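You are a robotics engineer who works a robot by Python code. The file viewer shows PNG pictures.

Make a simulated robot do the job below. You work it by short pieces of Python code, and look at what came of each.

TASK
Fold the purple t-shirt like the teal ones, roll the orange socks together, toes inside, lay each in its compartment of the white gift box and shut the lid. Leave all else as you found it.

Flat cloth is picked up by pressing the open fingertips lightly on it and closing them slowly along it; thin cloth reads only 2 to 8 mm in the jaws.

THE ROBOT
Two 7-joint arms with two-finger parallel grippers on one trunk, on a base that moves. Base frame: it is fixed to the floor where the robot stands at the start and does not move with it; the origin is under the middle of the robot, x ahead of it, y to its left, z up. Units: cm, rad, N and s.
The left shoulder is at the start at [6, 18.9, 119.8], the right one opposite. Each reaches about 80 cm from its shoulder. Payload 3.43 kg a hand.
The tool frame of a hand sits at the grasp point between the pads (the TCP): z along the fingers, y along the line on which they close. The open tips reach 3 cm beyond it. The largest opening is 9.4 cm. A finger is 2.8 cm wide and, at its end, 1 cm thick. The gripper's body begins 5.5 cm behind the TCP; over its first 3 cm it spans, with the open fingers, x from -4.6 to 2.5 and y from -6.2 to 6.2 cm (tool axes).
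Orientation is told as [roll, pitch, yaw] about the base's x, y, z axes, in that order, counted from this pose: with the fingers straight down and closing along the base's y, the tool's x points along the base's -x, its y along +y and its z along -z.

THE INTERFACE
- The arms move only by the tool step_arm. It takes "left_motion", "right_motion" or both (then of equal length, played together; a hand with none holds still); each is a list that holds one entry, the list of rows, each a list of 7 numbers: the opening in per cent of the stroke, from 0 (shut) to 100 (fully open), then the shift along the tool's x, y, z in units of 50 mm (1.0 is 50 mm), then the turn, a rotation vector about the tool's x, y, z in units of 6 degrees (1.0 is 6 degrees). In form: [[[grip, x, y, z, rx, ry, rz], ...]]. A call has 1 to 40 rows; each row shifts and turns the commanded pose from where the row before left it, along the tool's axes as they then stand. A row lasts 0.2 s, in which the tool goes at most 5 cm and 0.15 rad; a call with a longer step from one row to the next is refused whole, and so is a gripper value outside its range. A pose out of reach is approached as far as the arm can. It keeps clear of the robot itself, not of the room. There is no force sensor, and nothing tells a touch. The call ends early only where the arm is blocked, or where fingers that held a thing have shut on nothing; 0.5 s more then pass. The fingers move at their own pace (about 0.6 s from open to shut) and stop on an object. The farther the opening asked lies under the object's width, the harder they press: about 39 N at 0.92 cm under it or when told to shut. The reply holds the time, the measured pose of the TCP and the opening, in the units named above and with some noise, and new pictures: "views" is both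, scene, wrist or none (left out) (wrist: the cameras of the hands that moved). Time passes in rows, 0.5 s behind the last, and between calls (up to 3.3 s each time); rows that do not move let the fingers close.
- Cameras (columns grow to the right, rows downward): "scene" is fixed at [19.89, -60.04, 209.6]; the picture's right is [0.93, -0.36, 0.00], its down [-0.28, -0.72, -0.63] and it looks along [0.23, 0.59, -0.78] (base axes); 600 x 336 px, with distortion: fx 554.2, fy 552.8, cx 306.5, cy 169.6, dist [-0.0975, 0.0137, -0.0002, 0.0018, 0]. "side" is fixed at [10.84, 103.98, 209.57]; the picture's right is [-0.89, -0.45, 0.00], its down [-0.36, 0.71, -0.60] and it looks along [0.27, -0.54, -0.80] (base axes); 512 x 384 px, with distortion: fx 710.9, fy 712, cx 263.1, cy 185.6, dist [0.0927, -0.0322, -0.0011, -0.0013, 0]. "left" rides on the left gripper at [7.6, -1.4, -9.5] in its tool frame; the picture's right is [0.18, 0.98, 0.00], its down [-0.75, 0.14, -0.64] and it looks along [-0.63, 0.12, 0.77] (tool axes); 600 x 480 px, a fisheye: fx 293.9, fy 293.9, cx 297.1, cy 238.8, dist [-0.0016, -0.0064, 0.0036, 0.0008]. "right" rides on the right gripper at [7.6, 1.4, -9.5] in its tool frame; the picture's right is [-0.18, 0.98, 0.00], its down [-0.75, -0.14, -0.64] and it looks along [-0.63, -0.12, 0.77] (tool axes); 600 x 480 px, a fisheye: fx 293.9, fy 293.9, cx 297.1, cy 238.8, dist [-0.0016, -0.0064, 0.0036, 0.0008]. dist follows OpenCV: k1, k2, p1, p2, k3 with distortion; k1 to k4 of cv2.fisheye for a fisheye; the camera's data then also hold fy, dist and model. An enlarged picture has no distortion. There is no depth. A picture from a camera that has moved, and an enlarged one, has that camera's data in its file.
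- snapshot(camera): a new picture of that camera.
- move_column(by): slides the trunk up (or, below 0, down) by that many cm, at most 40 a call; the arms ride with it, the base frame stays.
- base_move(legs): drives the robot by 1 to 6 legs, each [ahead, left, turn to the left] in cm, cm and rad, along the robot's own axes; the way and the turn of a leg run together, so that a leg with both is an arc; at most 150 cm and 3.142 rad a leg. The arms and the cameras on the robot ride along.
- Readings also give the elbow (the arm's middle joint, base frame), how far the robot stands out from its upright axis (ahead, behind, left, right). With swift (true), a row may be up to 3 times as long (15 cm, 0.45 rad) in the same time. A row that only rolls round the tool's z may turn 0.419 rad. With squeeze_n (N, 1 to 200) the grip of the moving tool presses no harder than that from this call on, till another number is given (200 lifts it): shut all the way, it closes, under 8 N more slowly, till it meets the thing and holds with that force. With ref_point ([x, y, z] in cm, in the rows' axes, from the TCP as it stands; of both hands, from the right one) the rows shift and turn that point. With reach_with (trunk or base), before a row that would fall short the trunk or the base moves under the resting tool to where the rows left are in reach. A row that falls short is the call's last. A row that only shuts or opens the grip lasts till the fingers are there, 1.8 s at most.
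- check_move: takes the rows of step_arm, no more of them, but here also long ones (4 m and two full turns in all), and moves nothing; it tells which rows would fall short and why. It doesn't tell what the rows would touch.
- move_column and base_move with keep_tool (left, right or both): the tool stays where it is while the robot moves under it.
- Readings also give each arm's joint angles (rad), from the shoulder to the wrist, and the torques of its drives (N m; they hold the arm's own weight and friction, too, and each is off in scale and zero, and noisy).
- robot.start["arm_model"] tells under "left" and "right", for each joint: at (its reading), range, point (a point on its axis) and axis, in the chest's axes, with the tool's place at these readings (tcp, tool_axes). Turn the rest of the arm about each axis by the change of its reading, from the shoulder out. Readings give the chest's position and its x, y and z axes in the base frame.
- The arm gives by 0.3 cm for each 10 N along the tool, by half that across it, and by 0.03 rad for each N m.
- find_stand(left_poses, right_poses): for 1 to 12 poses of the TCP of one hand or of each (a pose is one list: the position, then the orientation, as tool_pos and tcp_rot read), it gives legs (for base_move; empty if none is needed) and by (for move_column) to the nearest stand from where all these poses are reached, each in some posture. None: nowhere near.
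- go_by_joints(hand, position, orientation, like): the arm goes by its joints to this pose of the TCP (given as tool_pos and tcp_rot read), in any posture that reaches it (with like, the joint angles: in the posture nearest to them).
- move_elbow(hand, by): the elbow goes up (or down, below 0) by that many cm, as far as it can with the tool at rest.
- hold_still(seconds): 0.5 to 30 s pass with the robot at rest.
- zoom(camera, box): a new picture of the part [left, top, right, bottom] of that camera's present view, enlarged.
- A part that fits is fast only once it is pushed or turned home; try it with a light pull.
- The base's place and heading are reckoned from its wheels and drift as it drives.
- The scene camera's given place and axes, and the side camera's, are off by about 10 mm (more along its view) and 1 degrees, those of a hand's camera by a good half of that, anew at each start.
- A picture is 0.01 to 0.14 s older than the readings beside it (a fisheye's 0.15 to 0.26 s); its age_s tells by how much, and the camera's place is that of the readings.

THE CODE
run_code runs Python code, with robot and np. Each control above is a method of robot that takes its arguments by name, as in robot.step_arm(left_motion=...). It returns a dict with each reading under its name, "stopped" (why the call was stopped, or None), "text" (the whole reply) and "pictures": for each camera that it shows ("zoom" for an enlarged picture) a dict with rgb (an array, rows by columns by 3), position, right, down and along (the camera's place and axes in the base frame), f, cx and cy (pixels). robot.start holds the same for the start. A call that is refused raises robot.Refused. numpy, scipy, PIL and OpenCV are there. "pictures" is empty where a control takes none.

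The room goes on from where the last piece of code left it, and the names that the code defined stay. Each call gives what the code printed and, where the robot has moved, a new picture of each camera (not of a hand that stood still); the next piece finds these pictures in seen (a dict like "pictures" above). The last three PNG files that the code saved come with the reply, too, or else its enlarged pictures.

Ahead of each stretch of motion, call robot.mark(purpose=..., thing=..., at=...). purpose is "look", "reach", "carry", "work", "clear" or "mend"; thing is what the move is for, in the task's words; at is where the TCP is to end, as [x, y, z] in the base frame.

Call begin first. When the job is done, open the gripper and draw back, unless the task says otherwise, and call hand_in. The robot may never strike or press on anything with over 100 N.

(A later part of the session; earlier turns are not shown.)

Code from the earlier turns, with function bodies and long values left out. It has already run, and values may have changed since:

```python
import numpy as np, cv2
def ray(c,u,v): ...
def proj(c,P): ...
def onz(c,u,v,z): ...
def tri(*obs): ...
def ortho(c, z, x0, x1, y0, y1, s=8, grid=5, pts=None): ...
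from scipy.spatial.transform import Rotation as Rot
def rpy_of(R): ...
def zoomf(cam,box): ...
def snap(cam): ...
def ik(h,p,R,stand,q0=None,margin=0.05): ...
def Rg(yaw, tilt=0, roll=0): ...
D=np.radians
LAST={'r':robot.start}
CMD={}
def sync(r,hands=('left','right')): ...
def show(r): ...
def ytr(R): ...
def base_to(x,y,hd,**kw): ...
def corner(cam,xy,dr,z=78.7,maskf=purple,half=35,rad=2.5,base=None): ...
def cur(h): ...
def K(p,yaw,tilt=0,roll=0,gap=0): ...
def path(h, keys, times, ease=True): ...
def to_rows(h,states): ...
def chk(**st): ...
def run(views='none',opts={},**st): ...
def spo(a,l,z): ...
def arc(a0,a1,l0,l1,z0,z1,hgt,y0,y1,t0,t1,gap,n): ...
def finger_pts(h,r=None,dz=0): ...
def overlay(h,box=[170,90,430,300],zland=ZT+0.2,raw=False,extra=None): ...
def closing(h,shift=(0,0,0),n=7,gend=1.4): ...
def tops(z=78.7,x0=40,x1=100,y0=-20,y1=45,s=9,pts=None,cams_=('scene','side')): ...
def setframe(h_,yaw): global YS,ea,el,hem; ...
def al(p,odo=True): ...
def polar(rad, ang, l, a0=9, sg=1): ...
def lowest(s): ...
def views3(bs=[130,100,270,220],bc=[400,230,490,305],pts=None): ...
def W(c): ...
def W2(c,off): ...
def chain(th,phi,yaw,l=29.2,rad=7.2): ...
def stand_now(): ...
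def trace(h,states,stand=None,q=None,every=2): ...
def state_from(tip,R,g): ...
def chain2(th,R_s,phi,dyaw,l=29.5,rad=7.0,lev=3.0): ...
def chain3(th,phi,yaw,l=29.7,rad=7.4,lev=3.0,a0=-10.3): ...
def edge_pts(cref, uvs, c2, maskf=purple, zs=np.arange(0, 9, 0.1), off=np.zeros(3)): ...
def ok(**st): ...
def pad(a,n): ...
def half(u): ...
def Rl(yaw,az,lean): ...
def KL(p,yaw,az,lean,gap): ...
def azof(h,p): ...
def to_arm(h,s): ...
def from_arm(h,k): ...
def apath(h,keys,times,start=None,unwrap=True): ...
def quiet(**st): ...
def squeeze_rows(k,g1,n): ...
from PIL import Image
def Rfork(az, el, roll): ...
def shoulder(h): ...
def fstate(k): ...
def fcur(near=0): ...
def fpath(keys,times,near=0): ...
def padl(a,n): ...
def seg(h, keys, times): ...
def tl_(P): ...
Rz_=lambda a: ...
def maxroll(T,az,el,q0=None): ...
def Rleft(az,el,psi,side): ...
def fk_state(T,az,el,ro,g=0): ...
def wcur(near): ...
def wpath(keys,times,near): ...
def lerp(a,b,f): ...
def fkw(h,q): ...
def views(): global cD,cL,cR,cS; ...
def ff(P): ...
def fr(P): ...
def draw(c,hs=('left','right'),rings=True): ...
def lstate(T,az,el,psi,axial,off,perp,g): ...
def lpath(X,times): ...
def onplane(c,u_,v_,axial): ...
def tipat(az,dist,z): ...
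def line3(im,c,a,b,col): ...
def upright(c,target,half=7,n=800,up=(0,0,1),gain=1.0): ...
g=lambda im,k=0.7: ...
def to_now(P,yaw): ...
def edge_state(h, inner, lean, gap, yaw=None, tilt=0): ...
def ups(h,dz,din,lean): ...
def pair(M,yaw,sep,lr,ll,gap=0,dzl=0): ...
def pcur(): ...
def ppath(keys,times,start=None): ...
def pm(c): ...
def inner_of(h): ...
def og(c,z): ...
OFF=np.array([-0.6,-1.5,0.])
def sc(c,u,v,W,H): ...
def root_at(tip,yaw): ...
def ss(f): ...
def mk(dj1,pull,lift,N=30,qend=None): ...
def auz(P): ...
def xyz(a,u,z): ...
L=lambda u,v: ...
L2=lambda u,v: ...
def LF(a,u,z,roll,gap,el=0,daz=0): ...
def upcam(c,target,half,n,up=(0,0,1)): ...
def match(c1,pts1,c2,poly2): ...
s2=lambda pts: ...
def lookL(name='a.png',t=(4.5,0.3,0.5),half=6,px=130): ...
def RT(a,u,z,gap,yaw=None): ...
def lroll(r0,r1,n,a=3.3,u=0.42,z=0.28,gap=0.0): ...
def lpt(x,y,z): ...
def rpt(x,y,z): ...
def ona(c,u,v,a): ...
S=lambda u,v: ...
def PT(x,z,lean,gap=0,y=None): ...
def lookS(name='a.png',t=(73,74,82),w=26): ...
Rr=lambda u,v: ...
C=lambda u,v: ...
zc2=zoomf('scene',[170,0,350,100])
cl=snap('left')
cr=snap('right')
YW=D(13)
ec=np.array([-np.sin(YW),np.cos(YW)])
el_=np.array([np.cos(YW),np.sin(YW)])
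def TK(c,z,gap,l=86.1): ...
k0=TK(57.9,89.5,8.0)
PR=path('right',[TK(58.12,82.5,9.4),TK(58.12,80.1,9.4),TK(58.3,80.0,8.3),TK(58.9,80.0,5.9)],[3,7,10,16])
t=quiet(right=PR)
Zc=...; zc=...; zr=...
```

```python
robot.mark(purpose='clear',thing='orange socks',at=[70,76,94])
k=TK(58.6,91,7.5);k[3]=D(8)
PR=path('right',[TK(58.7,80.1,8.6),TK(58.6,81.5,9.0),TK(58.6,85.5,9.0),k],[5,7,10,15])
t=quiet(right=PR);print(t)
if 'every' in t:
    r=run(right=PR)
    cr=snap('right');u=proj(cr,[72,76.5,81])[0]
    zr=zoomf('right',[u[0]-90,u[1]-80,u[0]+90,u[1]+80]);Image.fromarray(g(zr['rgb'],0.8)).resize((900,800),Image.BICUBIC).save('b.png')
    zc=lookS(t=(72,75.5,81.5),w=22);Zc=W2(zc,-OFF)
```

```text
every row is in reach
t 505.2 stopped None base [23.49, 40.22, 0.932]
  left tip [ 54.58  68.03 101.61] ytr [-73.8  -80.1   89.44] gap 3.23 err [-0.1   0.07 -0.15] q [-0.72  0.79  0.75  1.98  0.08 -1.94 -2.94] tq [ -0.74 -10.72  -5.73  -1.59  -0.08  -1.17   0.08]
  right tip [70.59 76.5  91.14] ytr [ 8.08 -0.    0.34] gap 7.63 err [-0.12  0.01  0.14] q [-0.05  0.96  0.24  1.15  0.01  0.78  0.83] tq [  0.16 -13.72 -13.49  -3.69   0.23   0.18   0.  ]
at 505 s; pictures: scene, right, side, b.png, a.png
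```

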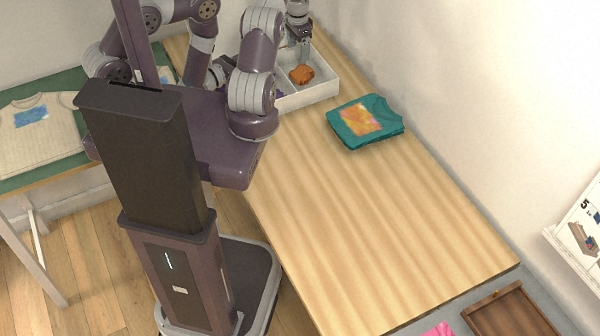

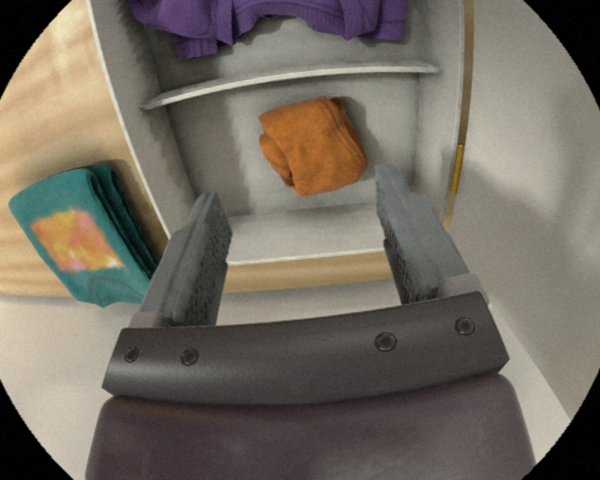

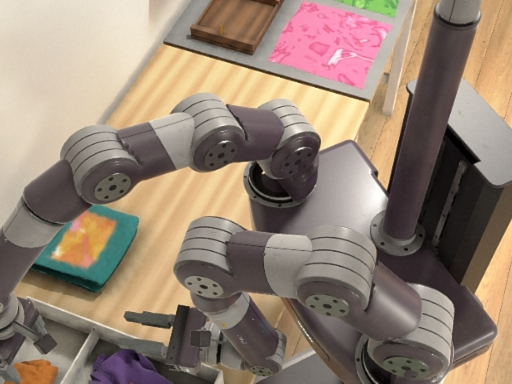

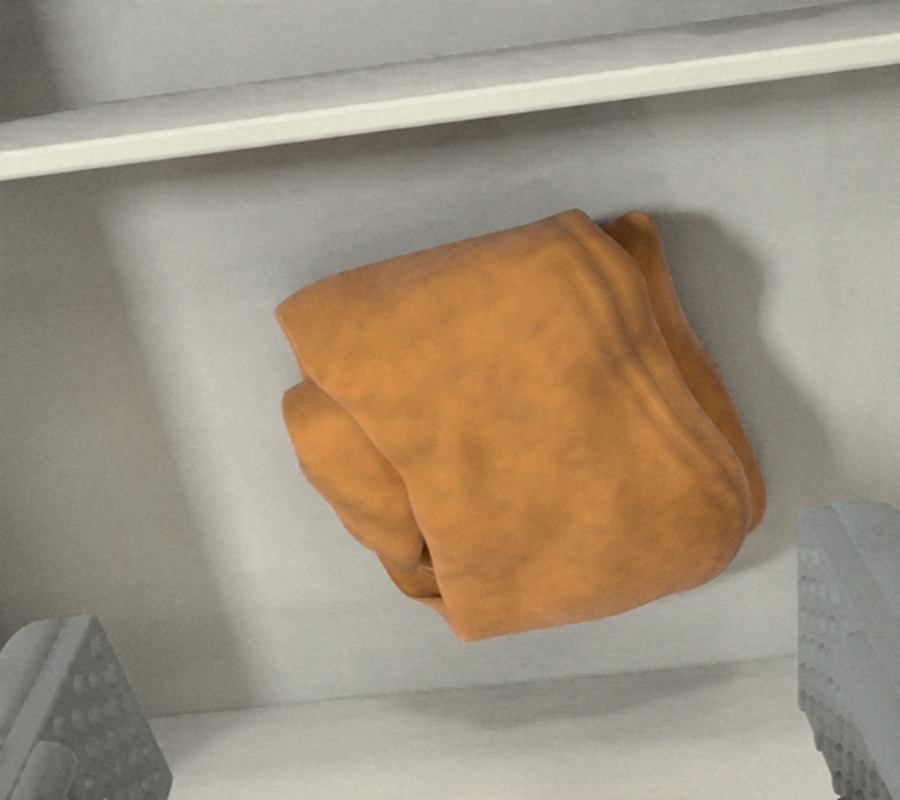

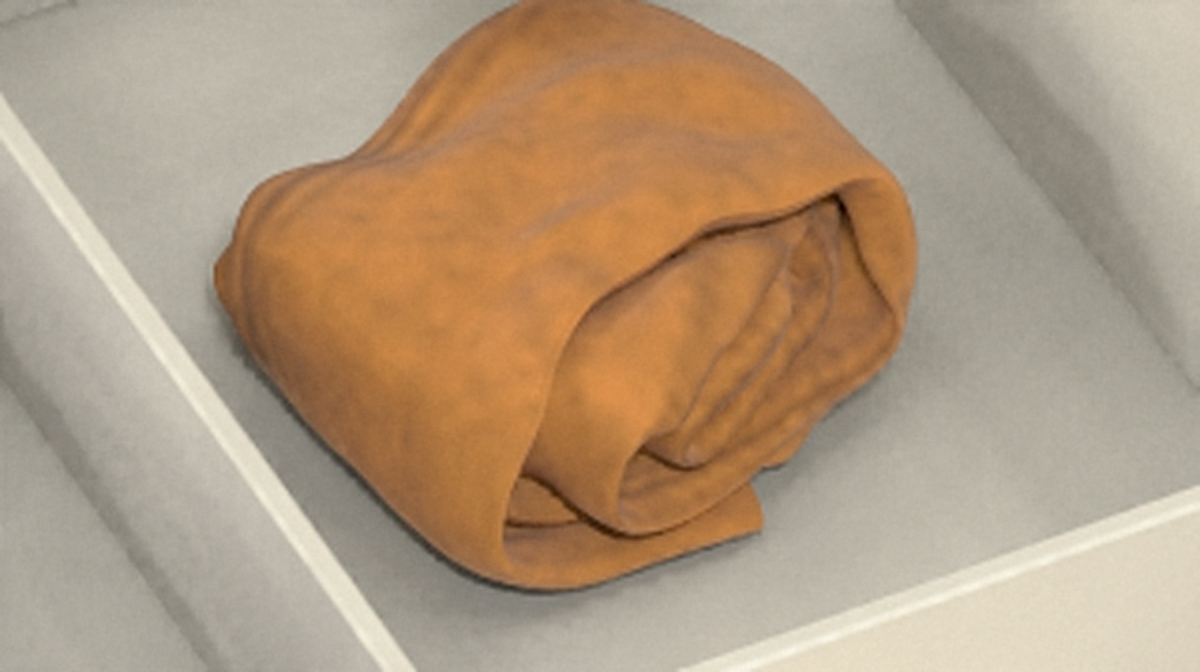

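```python
sd=stand_now()
Rp=Rg(D(10));pp=np.array([33.0,75.5,103])-3*Rp[:,2]
qp,e=ik('left',pp,Rp,sd,np.array([-0.25,0.5,-0.2,2.45,0,0.4,-0.55]),0.02);print(qp,e)
q0=np.array(LAST['r']['left_joint angles'])
for f in np.linspace(0,1,9):
    p,R,pts=fkw('left',lerp(q0,qp,f))
    print(round(f,2),'tip',p+3*R[:,2],'cam',p+R@[7.6,-1.4,-9.5],'wrist',pts[5])
print('right cam',snap('right')['position'])
```

```text
[-0.2   0.43 -0.22  2.48  0.    0.46 -0.56] 5.944803743937944e-06
0.0 tip [ 54.59  67.83 101.74] cam [ 41.86  66.78 109.  ] wrist [ 32.1   61.01 101.76]
0.12 tip [55.8  71.04 99.79] cam [ 43.78  71.64 108.22] wrist [ 34.21  63.   104.4 ]
0.25 tip [55.59 73.86 98.29] cam [ 44.    75.72 107.14] wrist [ 35.72  65.13 107.31]
0.38 tip [54.06 76.1  97.34] cam [ 42.59  78.58 106.2 ] wrist [ 36.63  67.3  110.43]
0.5 tip [51.35 77.63 97.03] cam [ 39.84  79.96 105.86] wrist [ 36.94  69.4  113.67]
0.62 tip [47.66 78.37 97.41] cam [ 36.21  79.81 106.52] wrist [ 36.67  71.35 116.97]
0.75 tip [43.2  78.26 98.53] cam [ 32.31  78.31 108.39] wrist [ 35.88  73.06 120.25]
0.88 tip [ 38.23  77.29 100.39] cam [ 28.67  75.82 111.47] wrist [ 34.63  74.46 123.44]
1.0 tip [ 33.   75.5 103. ] cam [ 25.76  72.8  115.5 ] wrist [ 33.   75.5 126.5]
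right cam [ 62.78  76.73 103.71]
at 505 s; pictures: none, as the robot has not moved
```

```python
robot.mark(purpose='clear',thing='orange socks',at=[float(v) for v in pp])
r=robot.go_by_joints(hand='left',position=[float(v) for v in pp],orientation=[float(v) for v in rpy_of(Rp)],like=[float(v) for v in qp])
CMD['left']=[pp.copy(),Rp.copy(),CMD['left'][2]]
show(r)
cc=snap('scene');zc2=zoomf('scene',[165,0,345,100]);Image.fromarray(g(zc2['rgb'],1.6)).resize((1200,667),Image.BICUBIC).save('a.png')
cl=snap('left');Image.fromarray(g(cl['rgb'],1.5)).resize((1000,800),Image.BICUBIC).save('b.png')
cr=snap('right');Image.fromarray(g(cr['rgb'],1.2)).resize((1000,800),Image.BICUBIC).save('c.png')
```

```text
t 509.3 stopped None base [23.49, 40.22, 0.932]
  left tip [ 32.97  75.5  102.98] ytr [ 9.85 -0.23 -0.11] gap 3.23 err [-0.02  0.01 -0.02] q [-0.21  0.28  0.07  2.33 -0.    0.46 -0.55] tq [-0.82 -7.39 -5.99 -4.56 -0.08 -0.06  0.12]
  right tip [70.56 76.54 91.16] ytr [ 8.08 -0.    0.34] gap 7.63 err [-0.15  0.05  0.16] q [-0.04  0.95  0.29  1.11  0.01  0.78  0.83] tq [  0.46 -14.06 -13.28  -3.47   0.29   0.13  -0.02]
at 509 s; pictures: scene, left, side, a.png, b.png, c.png
```

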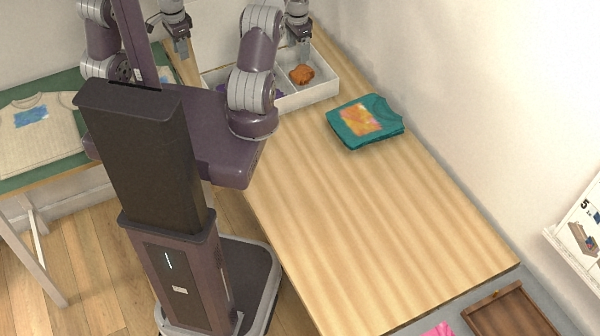

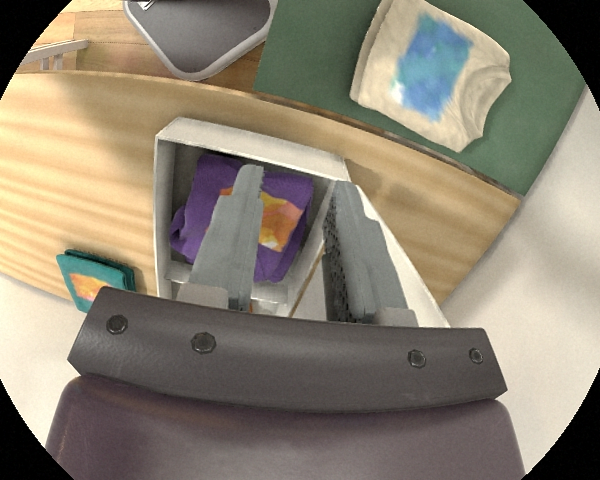

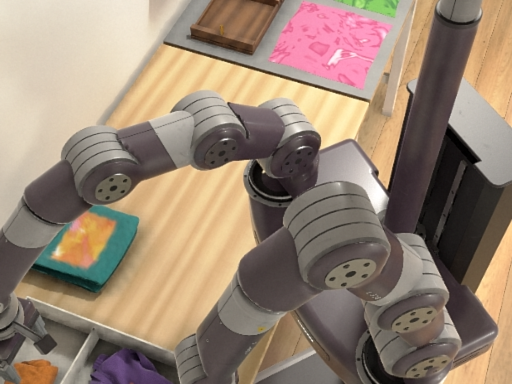

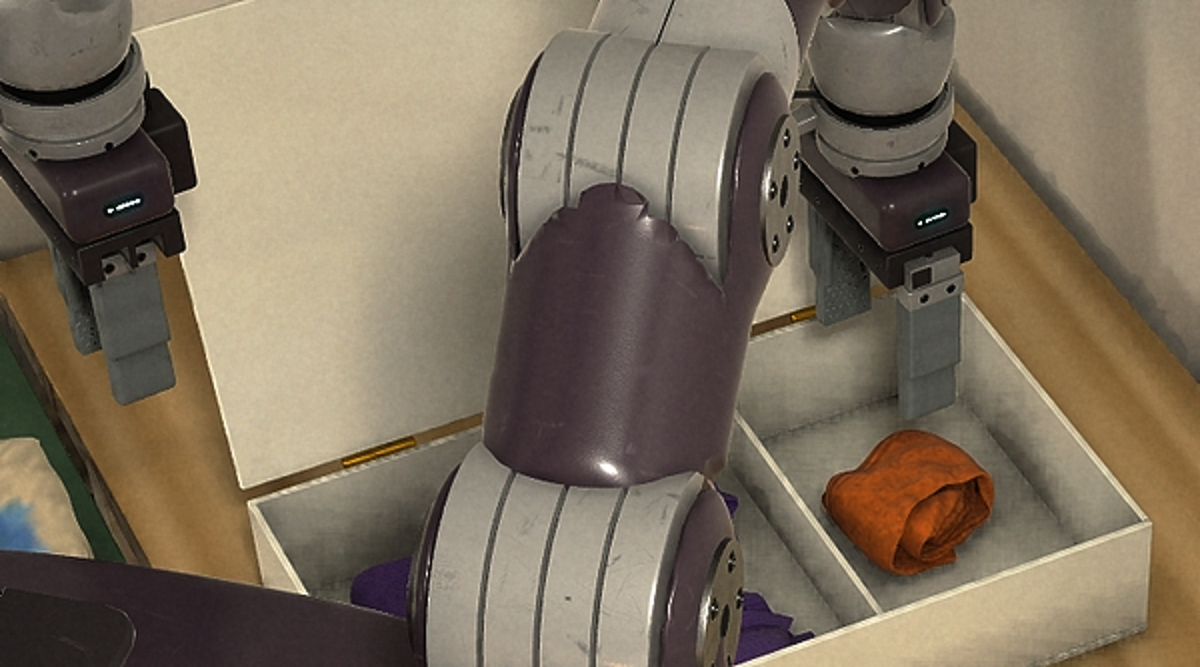

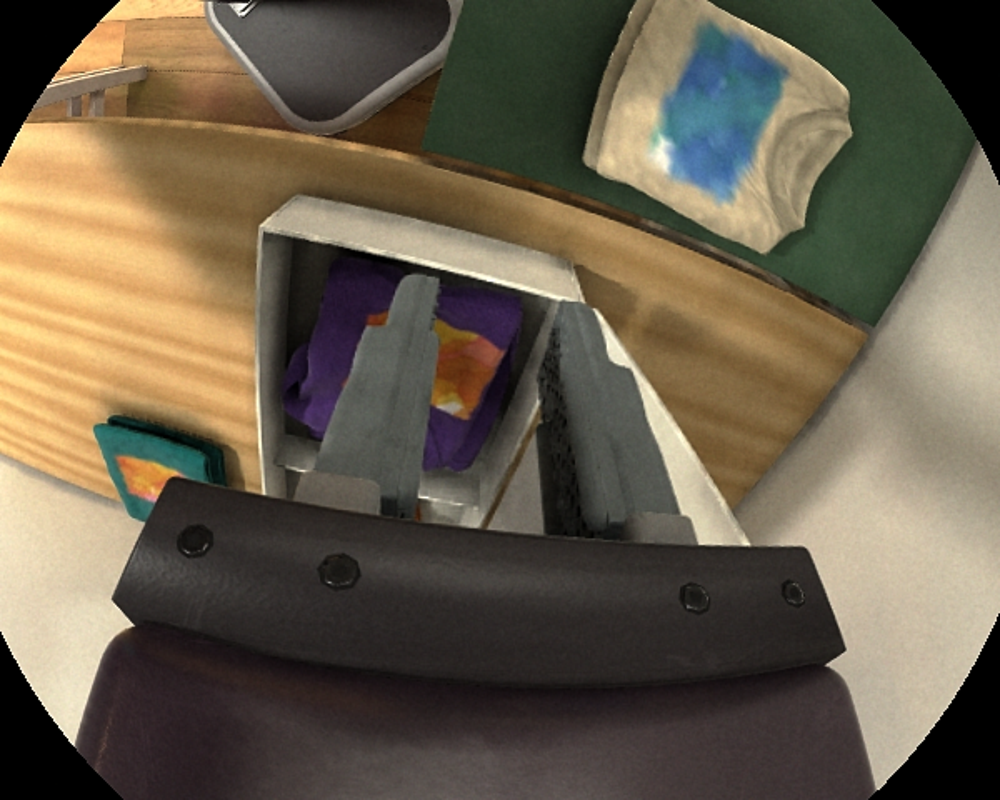

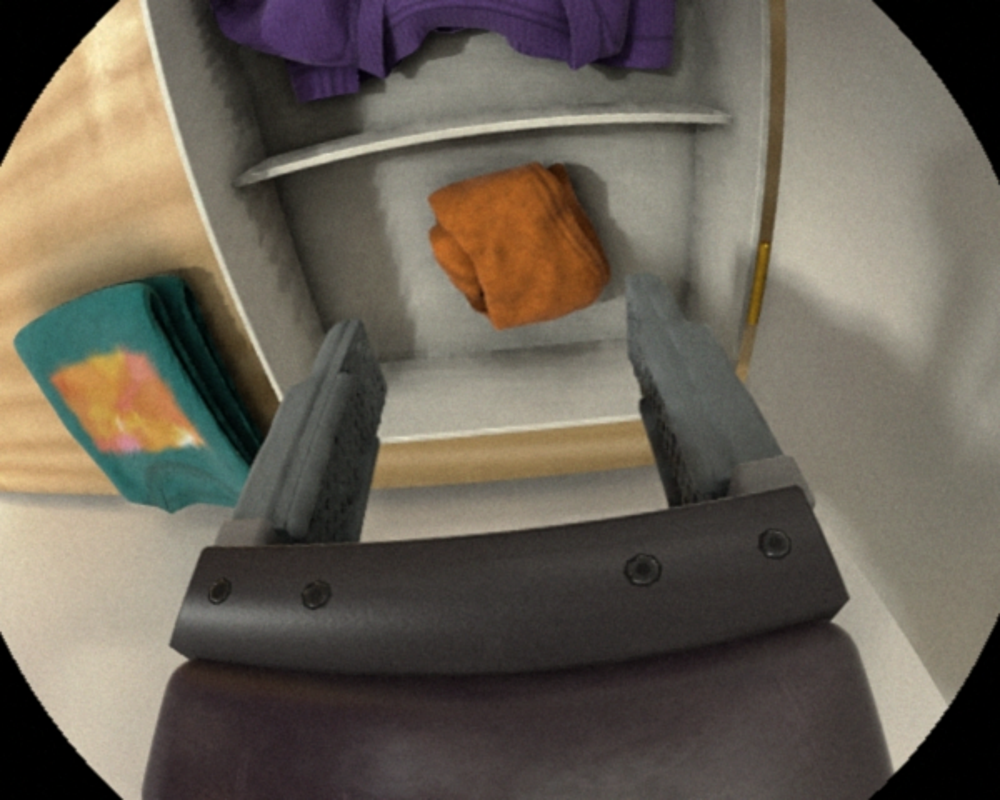

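```python
Zc2=W2(zc2,-OFF)
C2=lambda u,v:(Zc2,*sc(zc2,u,v,1200,667))
Rr=lambda u,v:(cr,*sc(cr,u,v,1000,800))
Ll=lambda u,v:(cl,*sc(cl,u,v,1000,800))
print('barrel',tri(C2(792,318),Rr(763,245)))
print('near-front rim',onz(*Ll(260,228),86),'far-front rim',onz(*C2(1148,521),86),'near-back rim',onz(*C2(248,502),86))
print('front rim',onz(*Rr(145,10),86),onz(*Rr(272,395),86),'back rim',onz(*Rr(768,20),86),onz(*Rr(756,240),86))
print('barrels',onz(*C2(342,463),86.3),onz(*C2(415,441),86.3),onz(*C2(792,318),86.3),onz(*Rr(763,245),86.3),onz(*Rr(752,325),86.3))
# edges of the lid as planes through the cameras
def plane(a,b):
    o,d1=ray(*a);_,d2=ray(*b);n=np.cross(d1,d2);return o,n/np.linalg.norm(n)
psi=D(5.3);ex=np.array([np.cos(psi),np.sin(psi),0]);ey=np.array([-np.sin(psi),np.cos(psi),0])
for n,a,b in [('near edge scene',C2(243,487),C2(181,258)),('near edge left',Ll(600,312),Ll(748,545)),('far edge right',Rr(815,505),Rr(945,700))]:
    o,nn=plane(a,b);d=np.cross(nn,ex);d*=np.sign(d[2]);print(n,'angle',np.degrees(np.arctan2(d[2],-d@ey)), 'normal.ex',nn@ex)
def onx(obs,P0):
    o,d=ray(*obs);return o+d*((P0-o)@ex)/(d@ex)
P0=onz(*C2(248,502),86)
pts=[onx(C2(243,487),P0),onx(C2(181,258),P0),onx(C2(128,38),P0)]
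for p in pts: print(p,(p-P0)@ey,p[2])
for q in [(600,312),(680,430),(748,545)]:
    p=onx(Ll(*q),P0);print('L',p,(p-P0)@ey)
P1=P0+40.4*ex
for q in [(748,385),(815,505),(945,700)]:
    p=onx(Rr(*q),P1);print('R',p,(p-P0)@ey)
z3=zoomf('scene',[170,0,230,34]);Image.fromarray(g(z3['rgb'],2.2)).resize((1200,680),Image.BICUBIC).save('a.png')
```

```text
barrel (array([69.06, 87.  , 87.31]), [0.10095089433534452, 0.10095089433536276])
near-front rim [40.38 62.1  86.  ] far-front rim [80.82 66.12 86.  ] near-back rim [38.07 85.05 86.  ]
front rim [57.8  63.87 86.  ] [76.73 65.01 86.  ] back rim [60.34 86.78 86.  ] [69.48 87.44 86.  ]
barrels [43.38 85.82 86.3 ] [47.42 86.08 86.3 ] [69.36 88.18 86.3 ] [69.56 87.65 86.3 ] [73.51 88.07 86.3 ]
near edge scene angle 105.89004554703749 normal.ex 0.9833622846373148
near edge left angle 103.19074068319514 normal.ex 0.792071863785742
far edge right angle 102.8801576075596 normal.ex 0.6375103264454439
[38.02 85.5  86.66] 0.45516371904273123 86.66109579074991
[37.71 88.94 98.79] 3.9071059881093384 98.78722888580918
[ 37.56  90.53 110.43] 5.5128250298487265 110.42734178723565
L [38.06 85.15 87.52] 0.10840790028711125
L [37.82 87.66 98.07] 2.629074172430679
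L [ 37.68  89.22 104.95] 4.193743667479139
R [78.2  89.84 84.88] 1.072074217316623
R [78.19 89.93 93.21] 1.1625210967918207
R [ 77.97  92.24 103.33] 3.477268948665249
at 509 s; pictures: a.png
```

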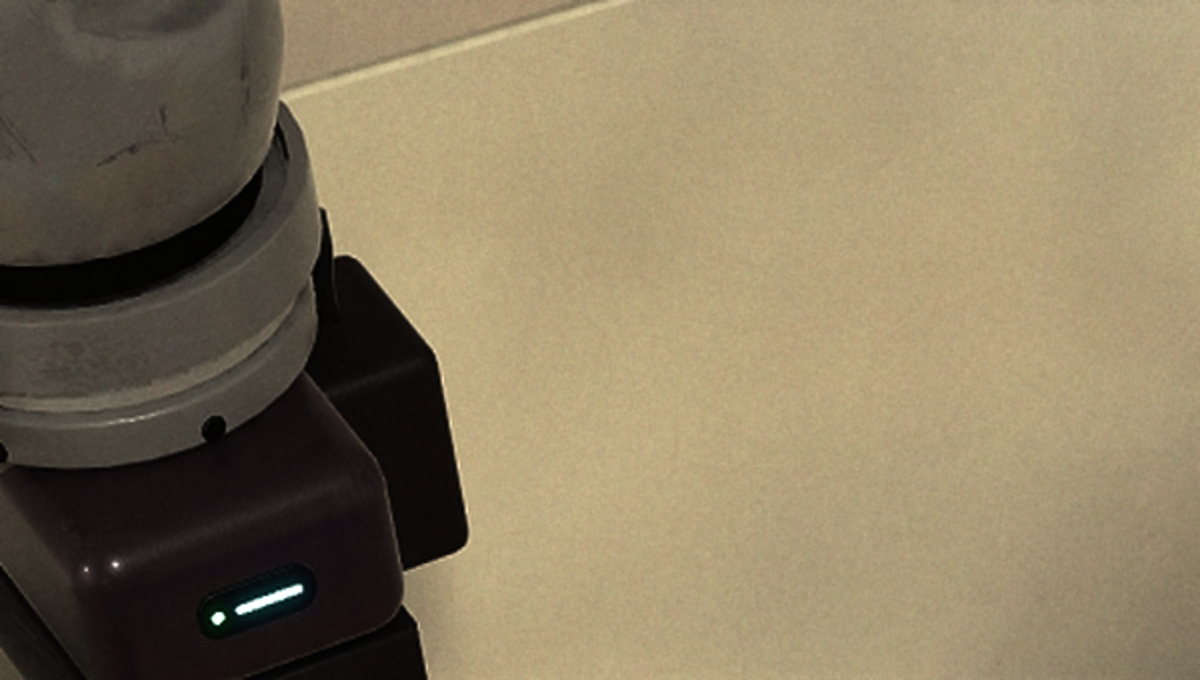

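```python
psi=D(5.0);ex=np.array([np.cos(psi),np.sin(psi),0]);ey=np.array([-np.sin(psi),np.cos(psi),0]);ez=np.array([0,0,1.])
H=np.array([69.5,87.65,86.3])-8.5*ex;RL=23.0;TH0=104
dl=lambda th:-ey*np.cos(D(th))+ez*np.sin(D(th))
nl=lambda th:ey*np.sin(D(th))+ez*np.cos(D(th))
o,d=ray(W2(z3,-OFF),*sc(z3,450,47,1200,680));n_=nl(TH0);p=o+d*((H-o)@n_)/(d@n_);print('top edge by scene',p,(p-H)@dl(TH0))
def LID(th,phi,dep,gap,s=None):
    E=H+RL*dl(th);m=D(th-phi)
    if s is None: s=max(dep,0)*np.tan(m)/2
    tip=E-dep*dl(phi)-s*nl(phi)
    return list(tip)+[psi,0,D(90-phi),gap]
print(LID(104,62,-3,5.2,0.9),LID(5,24,2.2,2.4))
PA=path('right',[[67.5,79,101,D(6),0,D(7),6.5],[63.5,84.5,110,psi,0,D(20),5.5],LID(104,62,-3,5.2,1.0)],[7,14,20])
print(quiet(right=PA))
ths=np.linspace(104,5,22)
phi=lambda th:np.interp(th,[5,45,104],[24,43,62])
PB=np.array([LID(t,phi(t),2.2,2.2*abs(np.tan(D(t-phi(t))))+1.9) for t in ths])
q=trace('right',PA,every=4);print();trace('right',PB,q=q,every=2)
# whole way, checked in one go
full=np.vstack([PA[3::4],[LID(104,62,2.2,5.2,1.0)],PB])
rows=to_rows('right',full)[0];print(robot.check_move(right_motion=[rows])['text'])
```

```text
top edge by scene [ 40.78  91.17 110.39] 24.82803912297189
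[np.float64(60.73940275496533), np.float64(90.25752212597938), np.float64(110.84312007641739), np.float64(0.08726646259971647), 0, np.float64(0.4886921905584123), 5.2] [np.float64(62.84070665603281), np.float64(66.23950863278175), np.float64(87.75577628819724), np.float64(0.08726646259971647), 0, np.float64(1.1519173063162575), 2.4]
every row is in reach
1 [-0.05  0.96  0.29  1.1   0.    0.8   0.84] 0.0
5 [-0.08  0.79  0.28  1.2   0.06  0.81  0.85] 0.0
9 [-0.11  0.65  0.27  1.26  0.14  0.83  0.86] 0.0
13 [-0.15  0.57  0.24  1.27  0.24  0.8   0.85] 0.0
17 [-0.2   0.59  0.24  1.23  0.33  0.72  0.84] 0.0

1 [-0.25  0.76  0.24  1.1   0.37  0.64  0.85] 0.0
3 [-0.21  0.58  0.35  1.28  0.54  0.52  0.64] 0.0
5 [-0.16  0.4   0.51  1.39  0.77  0.44  0.36] 0.0
7 [-0.1   0.21  0.73  1.42  1.04  0.42  0.05] 0.0
9 [-0.03  0.04  0.98  1.42  1.27  0.45 -0.24] 0.0
11 [ 0.05 -0.11  1.2   1.4   1.45  0.5  -0.49] 0.0
13 [ 0.14 -0.2   1.38  1.37  1.59  0.58 -0.7 ] 0.0
15 [ 0.23 -0.23  1.56  1.32  1.71  0.69 -0.91] 0.0
17 [ 0.32 -0.15  1.66  1.26  1.8   0.81 -1.11] 0.0
19 [ 0.4   0.05  1.66  1.2   1.87  0.95 -1.31] 0.0
20 [ 0.42  0.14  1.66  1.15  1.88  0.96 -1.35] 0.82
21 [ 0.43  0.22  1.66  1.09  1.89  0.96 -1.38] 1.8
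22 [ 0.43  0.31  1.66  1.02  1.89  0.96 -1.4 ] 2.73
right hand would fall short: row 26, 27, 28 (row 26: joint 3, 6 at its end (1 is at the shoulder); short by 1.1 cm and 0.035 rad; another posture of the arm reaches the last pose; with reach_with the robot looks for a place from which the rows are in reach)
at 509 s; pictures: scene, side
```

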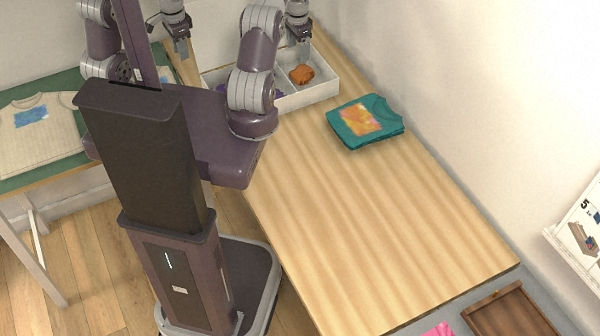

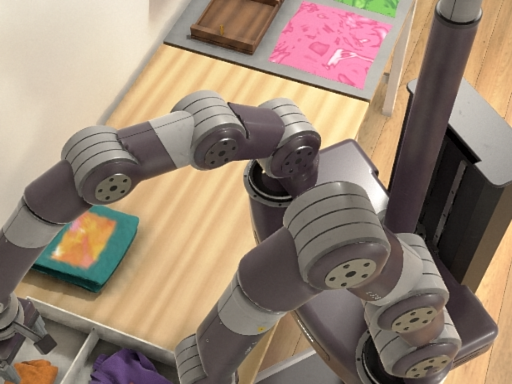

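```python
RL=24.5
H0=np.array([69.5,87.65,86.3])
def LT(th,phi,dep,gap,s=None,beta=25,dx=-8.5,RL_=None):
    E=H0+dx*ex+(RL_ or RL)*dl(th);m=D(th-phi)
    if s is None: s=max(dep,0)*np.tan(m)/2
    tip=E-dep*dl(phi)-s*nl(phi)
    R=Rg(psi,0,D(90-phi))@Rot.from_euler('y',-D(beta)).as_matrix()
    return (tip-3*R[:,2],R,gap)
print(LT(5,24,2,2)[1][:,2])
for dx in (-14,-8.5,-3):
  for b1 in (15,25,35):
    for pe in (15,25):
        ph=lambda th:np.interp(th,[2,45,104],[pe,43,62]);be=lambda th:np.interp(th,[2,104],[b1,b1])
        full=[LT(104,62,-3,5,1,be(104),dx),LT(104,62,2.2,5,1,be(104),dx)]+[LT(t,ph(t),2.2,3,None,be(t),dx) for t in np.linspace(98,2,18)]+[LT(1,pe,-4,3,None,b1,dx)]
        t=robot.check_move(right_motion=[to_rows('right',full)[0]])['text']
        q=trace('right',full,every=0);print(dx,b1,pe,q,t[:110])
```

```text
[ 0.35  0.86 -0.37]
-14 15 15 [ 0.79  0.63  1.66  1.25 -1.18 -1.46  1.12] every row is in reach
-14 15 25 [ 0.66  0.39  1.66  1.46 -0.99 -1.34  1.11] every row is in reach
-14 25 15 [ 0.6   0.72  1.66  1.3  -0.85 -1.69  1.05] right hand would fall short: row 9, 10, 11, 12, 13, 14, 15, 16, 17, 18, 19, 20, 21 (row 9: joint 2, 7 at its e
-14 25 25 [ 0.43  0.49  1.66  1.51 -0.62 -1.59  1.06] right hand would fall short: row 9, 10, 11, 12, 13, 14, 15, 16, 17, 18, 19, 20, 21 (row 9: joint 2, 7 at its e
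-14 35 15 [ 0.1   0.8   1.66  1.3  -0.21 -1.96  1.29] right hand would fall short: row 9, 10, 11, 12, 13, 14, 15, 16, 17, 18, 19, 20, 21 (row 9: joint 2, 7 at its e
-14 35 25 [-0.18 -0.31  1.66  1.42 -1.61  0.15  3.  ] right hand would fall short: row 9, 10, 11, 12, 13, 14, 15, 16, 17, 18, 19, 20, 21 (row 9: joint 2, 7 at its e
-8.5 15 15 [ 0.68  0.2   1.66  1.28  1.94  0.96 -1.61] right hand would fall short: row 16, 17, 18, 19, 20, 21 (row 16: joint 3, 6 at its end (1 is at the shoulder);
-8.5 15 25 [ 0.64  0.14  1.66  1.36  2.02  0.96 -1.68] right hand would fall short: row 18, 19, 20, 21 (row 18: joint 3, 6 at its end (1 is at the shoulder); short b
-8.5 25 15 [ 0.7   0.63  1.66  1.19 -0.94 -1.53  1.18] right hand would fall short: row 9, 10, 11, 12, 13, 14, 15, 16, 17, 18, 19, 20, 21 (row 9: joint 2, 7 at its e
-8.5 25 25 [ 0.59  0.4   1.66  1.38 -0.77 -1.39  1.15] right hand would fall short: row 9, 10, 11, 12, 13, 14, 15, 16, 17, 18, 19, 20, 21 (row 9: joint 2, 7 at its e
-8.5 35 15 [ 0.46  0.7   1.66  1.23 -0.55 -1.73  1.18] right hand would fall short: row 9, 10, 11, 12, 13, 14, 15, 16, 17, 18, 19, 20, 21 (row 9: joint 2, 7 at its e
-8.5 35 25 [ 0.35  0.49  1.66  1.41 -0.39 -1.6   1.15] right hand would fall short: row 9, 10, 11, 12, 13, 14, 15, 16, 17, 18, 19, 20, 21 (row 9: joint 2, 7 at its e
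-3 15 15 [ 0.7   0.3   1.66  1.06  1.9   0.96 -1.5 ] right hand would fall short: row 17, 18, 19, 20, 21 (row 17: joint 3, 6 at its end (1 is at the shoulder); sho
-3 15 25 [ 0.69  0.23  1.66  1.14  1.94  0.96 -1.56] right hand would fall short: row 19, 20, 21 (row 19: joint 3, 6 at its end (1 is at the shoulder); short by 2.
-3 25 15 [ 0.74  0.6   1.66  1.01 -0.99 -1.4   1.34] right hand would fall short: row 10, 11, 12, 13, 14, 15, 16, 17, 18, 19, 20, 21 (row 10: joint 2 at its end (1
-3 25 25 [ 0.66  0.38  1.66  1.21 -0.88 -1.24  1.29] right hand would fall short: row 10, 11, 12, 13, 14, 15, 16, 17, 18, 19, 20, 21 (row 10: joint 2 at its end (1
-3 35 15 [ 0.59  0.64  1.66  1.09 -0.67 -1.55  1.26] right hand would fall short: row 9, 10, 11, 12, 13, 14, 15, 16, 17, 18, 19, 20, 21 (row 9: joint 2, 7 at its e
-3 35 25 [ 0.51  0.43  1.66  1.27 -0.55 -1.4   1.19] right hand would fall short: row 9, 10, 11, 12, 13, 14, 15, 16, 17, 18, 19, 20, 21 (row 9: joint 2, 7 at its e
at 509 s; pictures: scene, side
```

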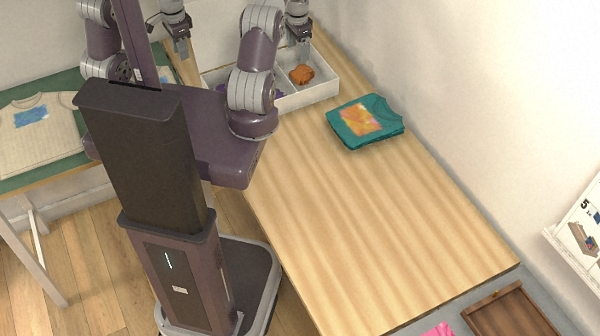

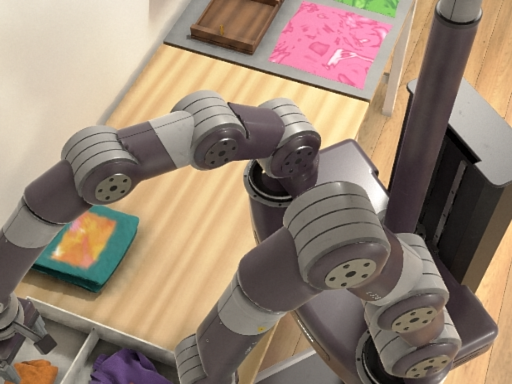

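```python
for dx in (-8.5,-3,2):
  for b1 in (0,-12):
    for pe in (22,30,38):
        ph=lambda th:np.interp(th,[2,45,104],[pe,45,64])
        full=[LT(104,64,-3,5,1,0,dx),LT(104,64,2.2,5,1,0,dx)]+[LT(t,ph(t),2.2,3,None,np.interp(t,[2,104],[b1,0]),dx) for t in np.linspace(98,2,18)]+[LT(1,pe,-3,3,None,b1,dx)]
        t=robot.check_move(right_motion=[to_rows('right',full)[0]])['text']
        q=trace('right',full,every=0);print(dx,b1,pe,q,t[:150])
```

```text
-8.5 0 22 [ 0.67  0.25  1.66  1.14  1.69  0.96 -1.46] right hand would fall short: row 18, 19, 20, 21 (row 18: joint 3, 6 at its end (1 is at the shoulder); short by 2.0 cm and 0.052 rad; another posture 
-8.5 0 30 [ 0.66  0.21  1.66  1.17  1.69  0.96 -1.45] right hand would fall short: row 20, 21 (row 20: joint 3, 6 at its end (1 is at the shoulder); short by 2.2 cm and 0.035 rad; another posture of the a
-8.5 0 38 [ 0.61  0.13  1.65  1.23  1.7   0.88 -1.4 ] every row is in reach
-8.5 -12 22 [ 0.71  1.33 -0.2   2.22  1.57  0.96 -1.71] right hand would fall short: row 17, 18, 19, 20, 21 (row 17: joint 6 at its end (1 is at the shoulder); short by 1.9 cm and 0.052 rad; another posture
-8.5 -12 30 [ 0.68  0.9   0.54  1.82  1.57  0.96 -1.6 ] right hand would fall short: row 18, 19, 20, 21 (row 18: joint 6 at its end (1 is at the shoulder); short by 0.5 cm and 0.017 rad; another posture of 
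-8.5 -12 38 [ 0.64  0.37  1.37  1.23  1.39  0.94 -1.2 ] every row is in reach
-3 0 22 [ 0.69  0.33  1.66  0.91  1.62  0.96 -1.31] right hand would fall short: row 18, 19, 20, 21 (row 18: joint 3, 6 at its end (1 is at the shoulder); short by 2.0 cm and 0.052 rad; another posture 
-3 0 30 [ 0.69  0.31  1.63  0.94  1.57  0.96 -1.27] right hand would fall short: row 20, 21 (row 20: joint 3, 6 at its end (1 is at the shoulder); short by 1.8 cm and 0.035 rad; another posture of the a
-3 0 38 [ 0.66  0.34  1.43  1.16  1.59  0.88 -1.3 ] every row is in reach
-3 -12 22 [ 0.72  1.33 -0.21  2.07  1.51  0.96 -1.55] right hand would fall short: row 17, 18, 19, 20, 21 (row 17: joint 6 at its end (1 is at the shoulder); short by 2.4 cm and 0.07 rad; another posture 
-3 -12 30 [ 0.7   1.31 -0.21  2.08  1.5   0.96 -1.49] right hand would fall short: row 18, 19, 20, 21 (row 18: joint 6 at its end (1 is at the shoulder); short by 0.9 cm and 0.017 rad; another posture of 
-3 -12 38 [ 0.67  0.63  1.02  1.27  1.32  0.96 -1.14] every row is in reach
2 0 22 [ 0.71  0.5   1.48  0.84  1.57  0.96 -1.22] right hand would fall short: row 1, 2, 17, 18, 19, 20, 21 (row 1: joint 6 at its end (1 is at the shoulder); short by 3.6 cm and 0.07 rad; another pos
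2 0 30 [ 0.71  0.63  1.12  1.17  1.57  0.96 -1.31] right hand would fall short: row 1, 2, 19, 20, 21 (row 1: joint 6 at its end (1 is at the shoulder); short by 3.6 cm and 0.07 rad; another posture of 
2 0 38 [ 0.68  0.83  0.61  1.6   1.65  0.89 -1.44] right hand would fall short: row 1, 2 (row 1: joint 6 at its end (1 is at the shoulder); short by 3.6 cm and 0.07 rad; another posture of the arm reac
2 -12 22 [ 0.72  1.35 -0.21  1.92  1.46  0.96 -1.4 ] right hand would fall short: row 1, 2, 16, 17, 18, 19, 20, 21 (row 1: joint 6 at its end (1 is at the shoulder); short by 3.6 cm and 0.07 rad; another
2 -12 30 [ 0.71  1.33 -0.21  1.91  1.41  0.96 -1.32] right hand would fall short: row 1, 2, 18, 19, 20, 21 (row 1: joint 6 at its end (1 is at the shoulder); short by 3.6 cm and 0.07 rad; another posture
2 -12 38 [ 0.69  1.09  0.22  1.64  1.31  0.96 -1.16] right hand would fall short: row 1, 2 (row 1: joint 6 at its end (1 is at the shoulder); short by 3.6 cm and 0.07 rad; another posture of the arm reac
at 509 s; pictures: scene, side
```

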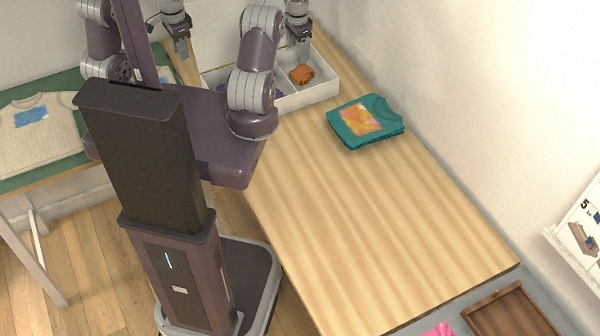

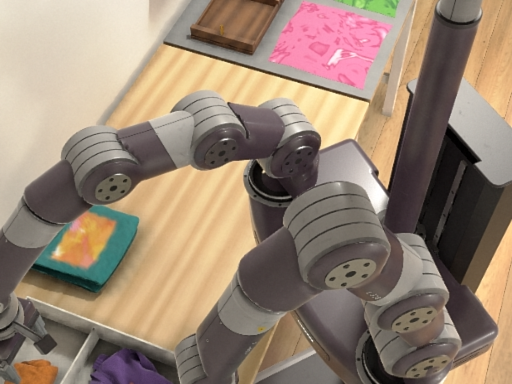

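```python
H=H0-5.5*ex;RL=24.5
pre=LID(104,64,-3.2,5.2,0.9);print(np.round(pre,2))
PA=path('right',[[68.5,78.5,101,D(6),0,D(6),6.6],[65.5,84,110.5,psi,0,D(19),5.6],pre],[7,13,19])
t=quiet(right=PA);print(t)
robot.mark(purpose='reach',thing='lid of the white gift box',at=[float(v) for v in np.array(LID(104,64,2.2,5,0.9)[:3])+3*dl(64)])
if 'every' in t:
    r=run(right=PA)
    cr=snap('right');Image.fromarray(g(draw(cr,('right',)),1.3)).resize((1200,960),Image.BICUBIC).save('a.png')
    cc=snap('scene');zc2=zoomf('scene',[165,0,345,100]);Image.fromarray(g(zc2['rgb'],1.6)).resize((1200,667),Image.BICUBIC).save('b.png')
```

```text
[ 63.7   90.87 112.55   0.09   0.     0.45   5.2 ]
every row is in reach
t 513.5 stopped None base [23.49, 40.22, 0.932]
  left tip [ 32.96  75.51 102.98] ytr [ 9.85 -0.23 -0.11] gap 3.23 err [-0.03  0.02 -0.02] q [-0.21  0.28  0.07  2.33 -0.    0.46 -0.55] tq [-0.65 -7.64 -6.2  -4.64 -0.11  0.05  0.07]
  right tip [ 63.5   90.88 112.67] ytr [ 4.98 -0.   26.01] gap 5.23 err [-0.2   0.01  0.12] q [-0.19  0.71  0.16  1.06  0.3   0.84  0.88] tq [  0.41 -12.96 -14.59  -4.96   0.67  -0.45   0.01]
at 513 s; pictures: scene, right, side, a.png, b.png
```

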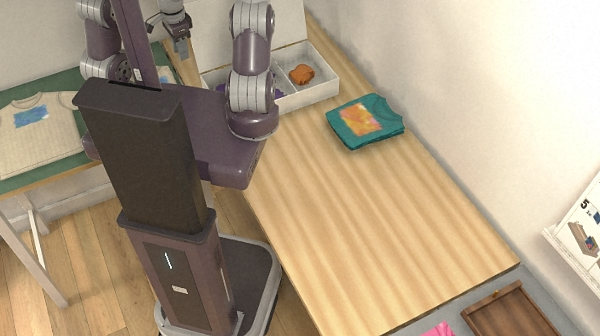

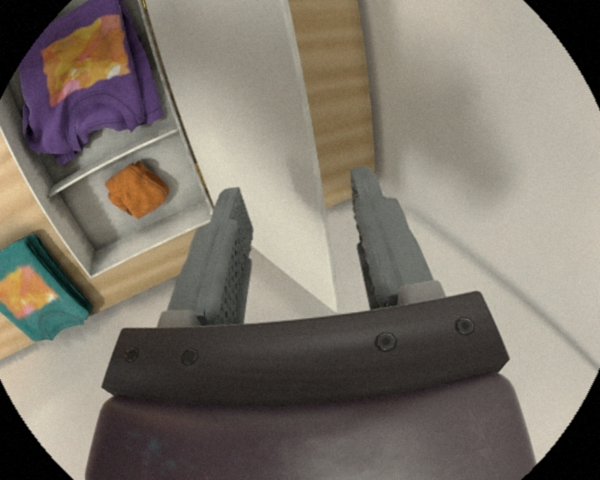

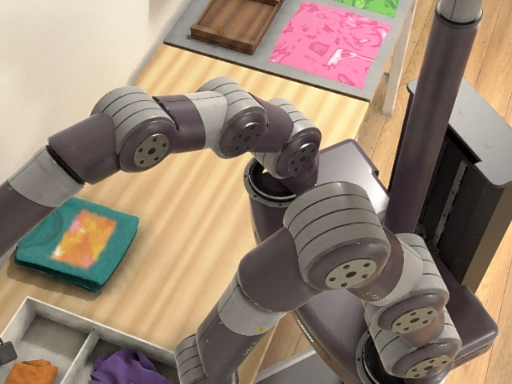

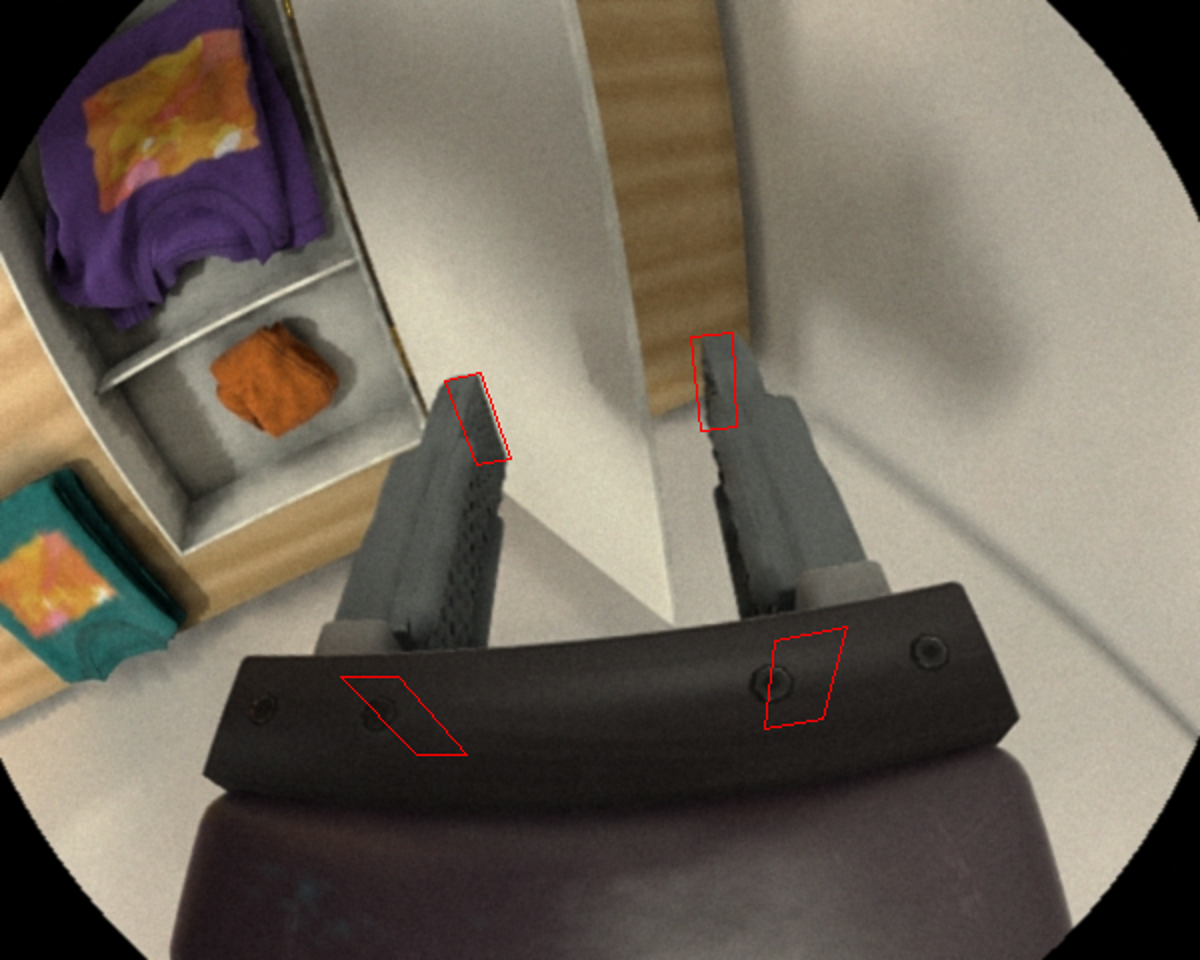

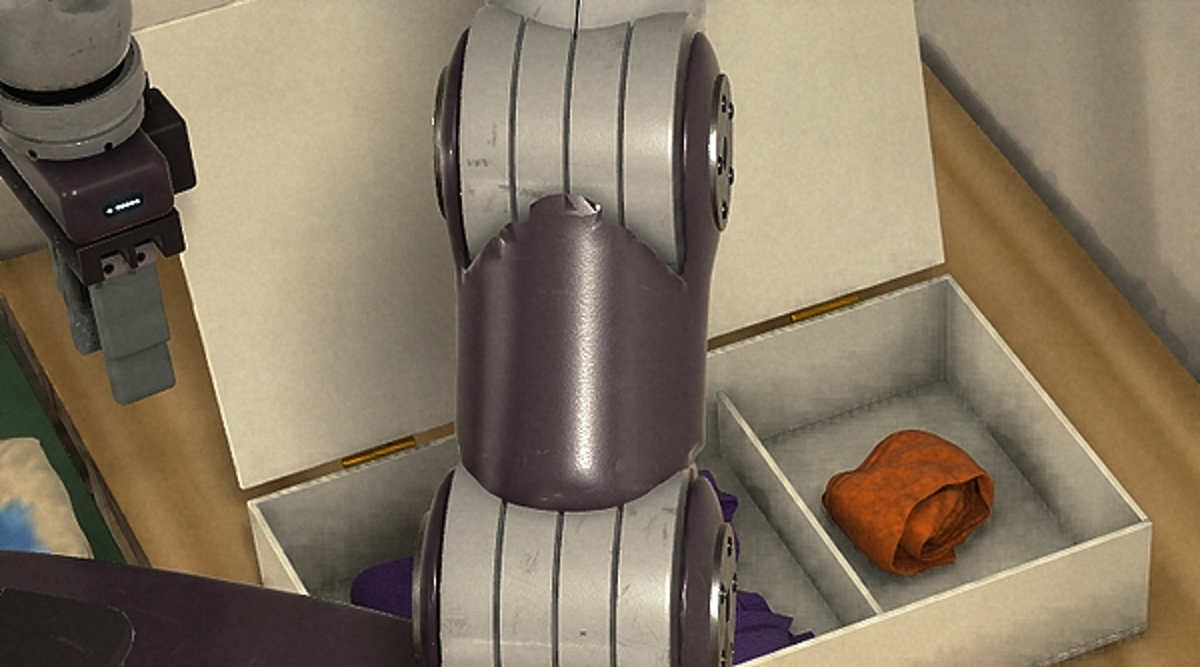

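```python
Zc2=W2(zc2,-OFF)
C2=lambda u,v:(Zc2,*sc(zc2,u,v,1200,667))
Rr=lambda u,v:(cr,*sc(cr,u,v,1200,960))
Pf=onz(*C2(947,277),86);Pfr=onz(*Rr(183,552),86);print('far-back',Pf,'far-front by right',Pfr)
for P_ in (Pf,Pfr):
    p=onx(Rr(672,624),P_);v=p-H;print('far top corner',p,'r',np.hypot(v@ey,v[2]),'th',np.degrees(np.arctan2(v[2],-v@ey)))
# top edge = meet of the two cameras' planes
o1,n1=plane(Rr(600,150),Rr(664,560));Z3=W2(z3,-OFF);o2,n2=plane((Z3,*sc(z3,290,93,1200,680)),(Z3,*sc(z3,610,2,1200,680)))
for nm,P_ in (('x=64',H),('x=41',H-23*ex)):
    p=np.linalg.solve(np.stack([n1,n2,ex]),[n1@o1,n2@o2,ex@P_]);v=p-H;print(nm,p,'r',np.hypot(v@ey,v[2]),'th',np.degrees(np.arctan2(v[2],-v@ey)))
print('edge dir vs ex',np.degrees(np.arcsin(n1@ex)))
o,d=ray(*Rr(640,390));nn=np.cross(d,ex)
for RL_ in (23,24,25):
    f=lambda th:(H+RL_*dl(th)-o)@nn
    from scipy.optimize import brentq
    print(RL_,brentq(f,90,125))
print('hinge',onz(*Rr(396,338),86.3),(onz(*Rr(396,338),86.3)-H)@ey,'front rim',(onz(*Rr(90,405),86)-H)@ey,(Pfr-H)@ey)
zz=zoomf('right',[0,0,215,240]);Image.fromarray(g(zz['rgb'],0.8)).resize((900,1000),Image.BICUBIC).save('a.png')
ortho(cr,82,38,84,58,92,s=22,grid=5).save('b.png')
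```

```text
far-back [78.64 88.67 86.  ] far-front by right [79.95 66.12 86.  ]
far top corner [ 78.13  94.46 109.8 ] r 24.26352844852727 th 104.40354706389238
far top corner [ 77.49  94.22 110.23] r 24.6365894325269 th 103.72135265912578
x=64 [ 63.49  93.18 110.36] r 24.803849784156665 th 104.08243925007366
x=41 [ 40.53  91.74 109.99] r 24.591358500502626 th 105.57174557421266
edge dir vs ex -0.8846025091688322
23 107.71119573346833
24 105.57017851808159
25 103.6586298841448
hinge [69.93 87.81 86.3 ] 0.1182874335136569 front rim -21.778158554783225 -22.35370424800552
at 513 s; pictures: a.png, b.png
```

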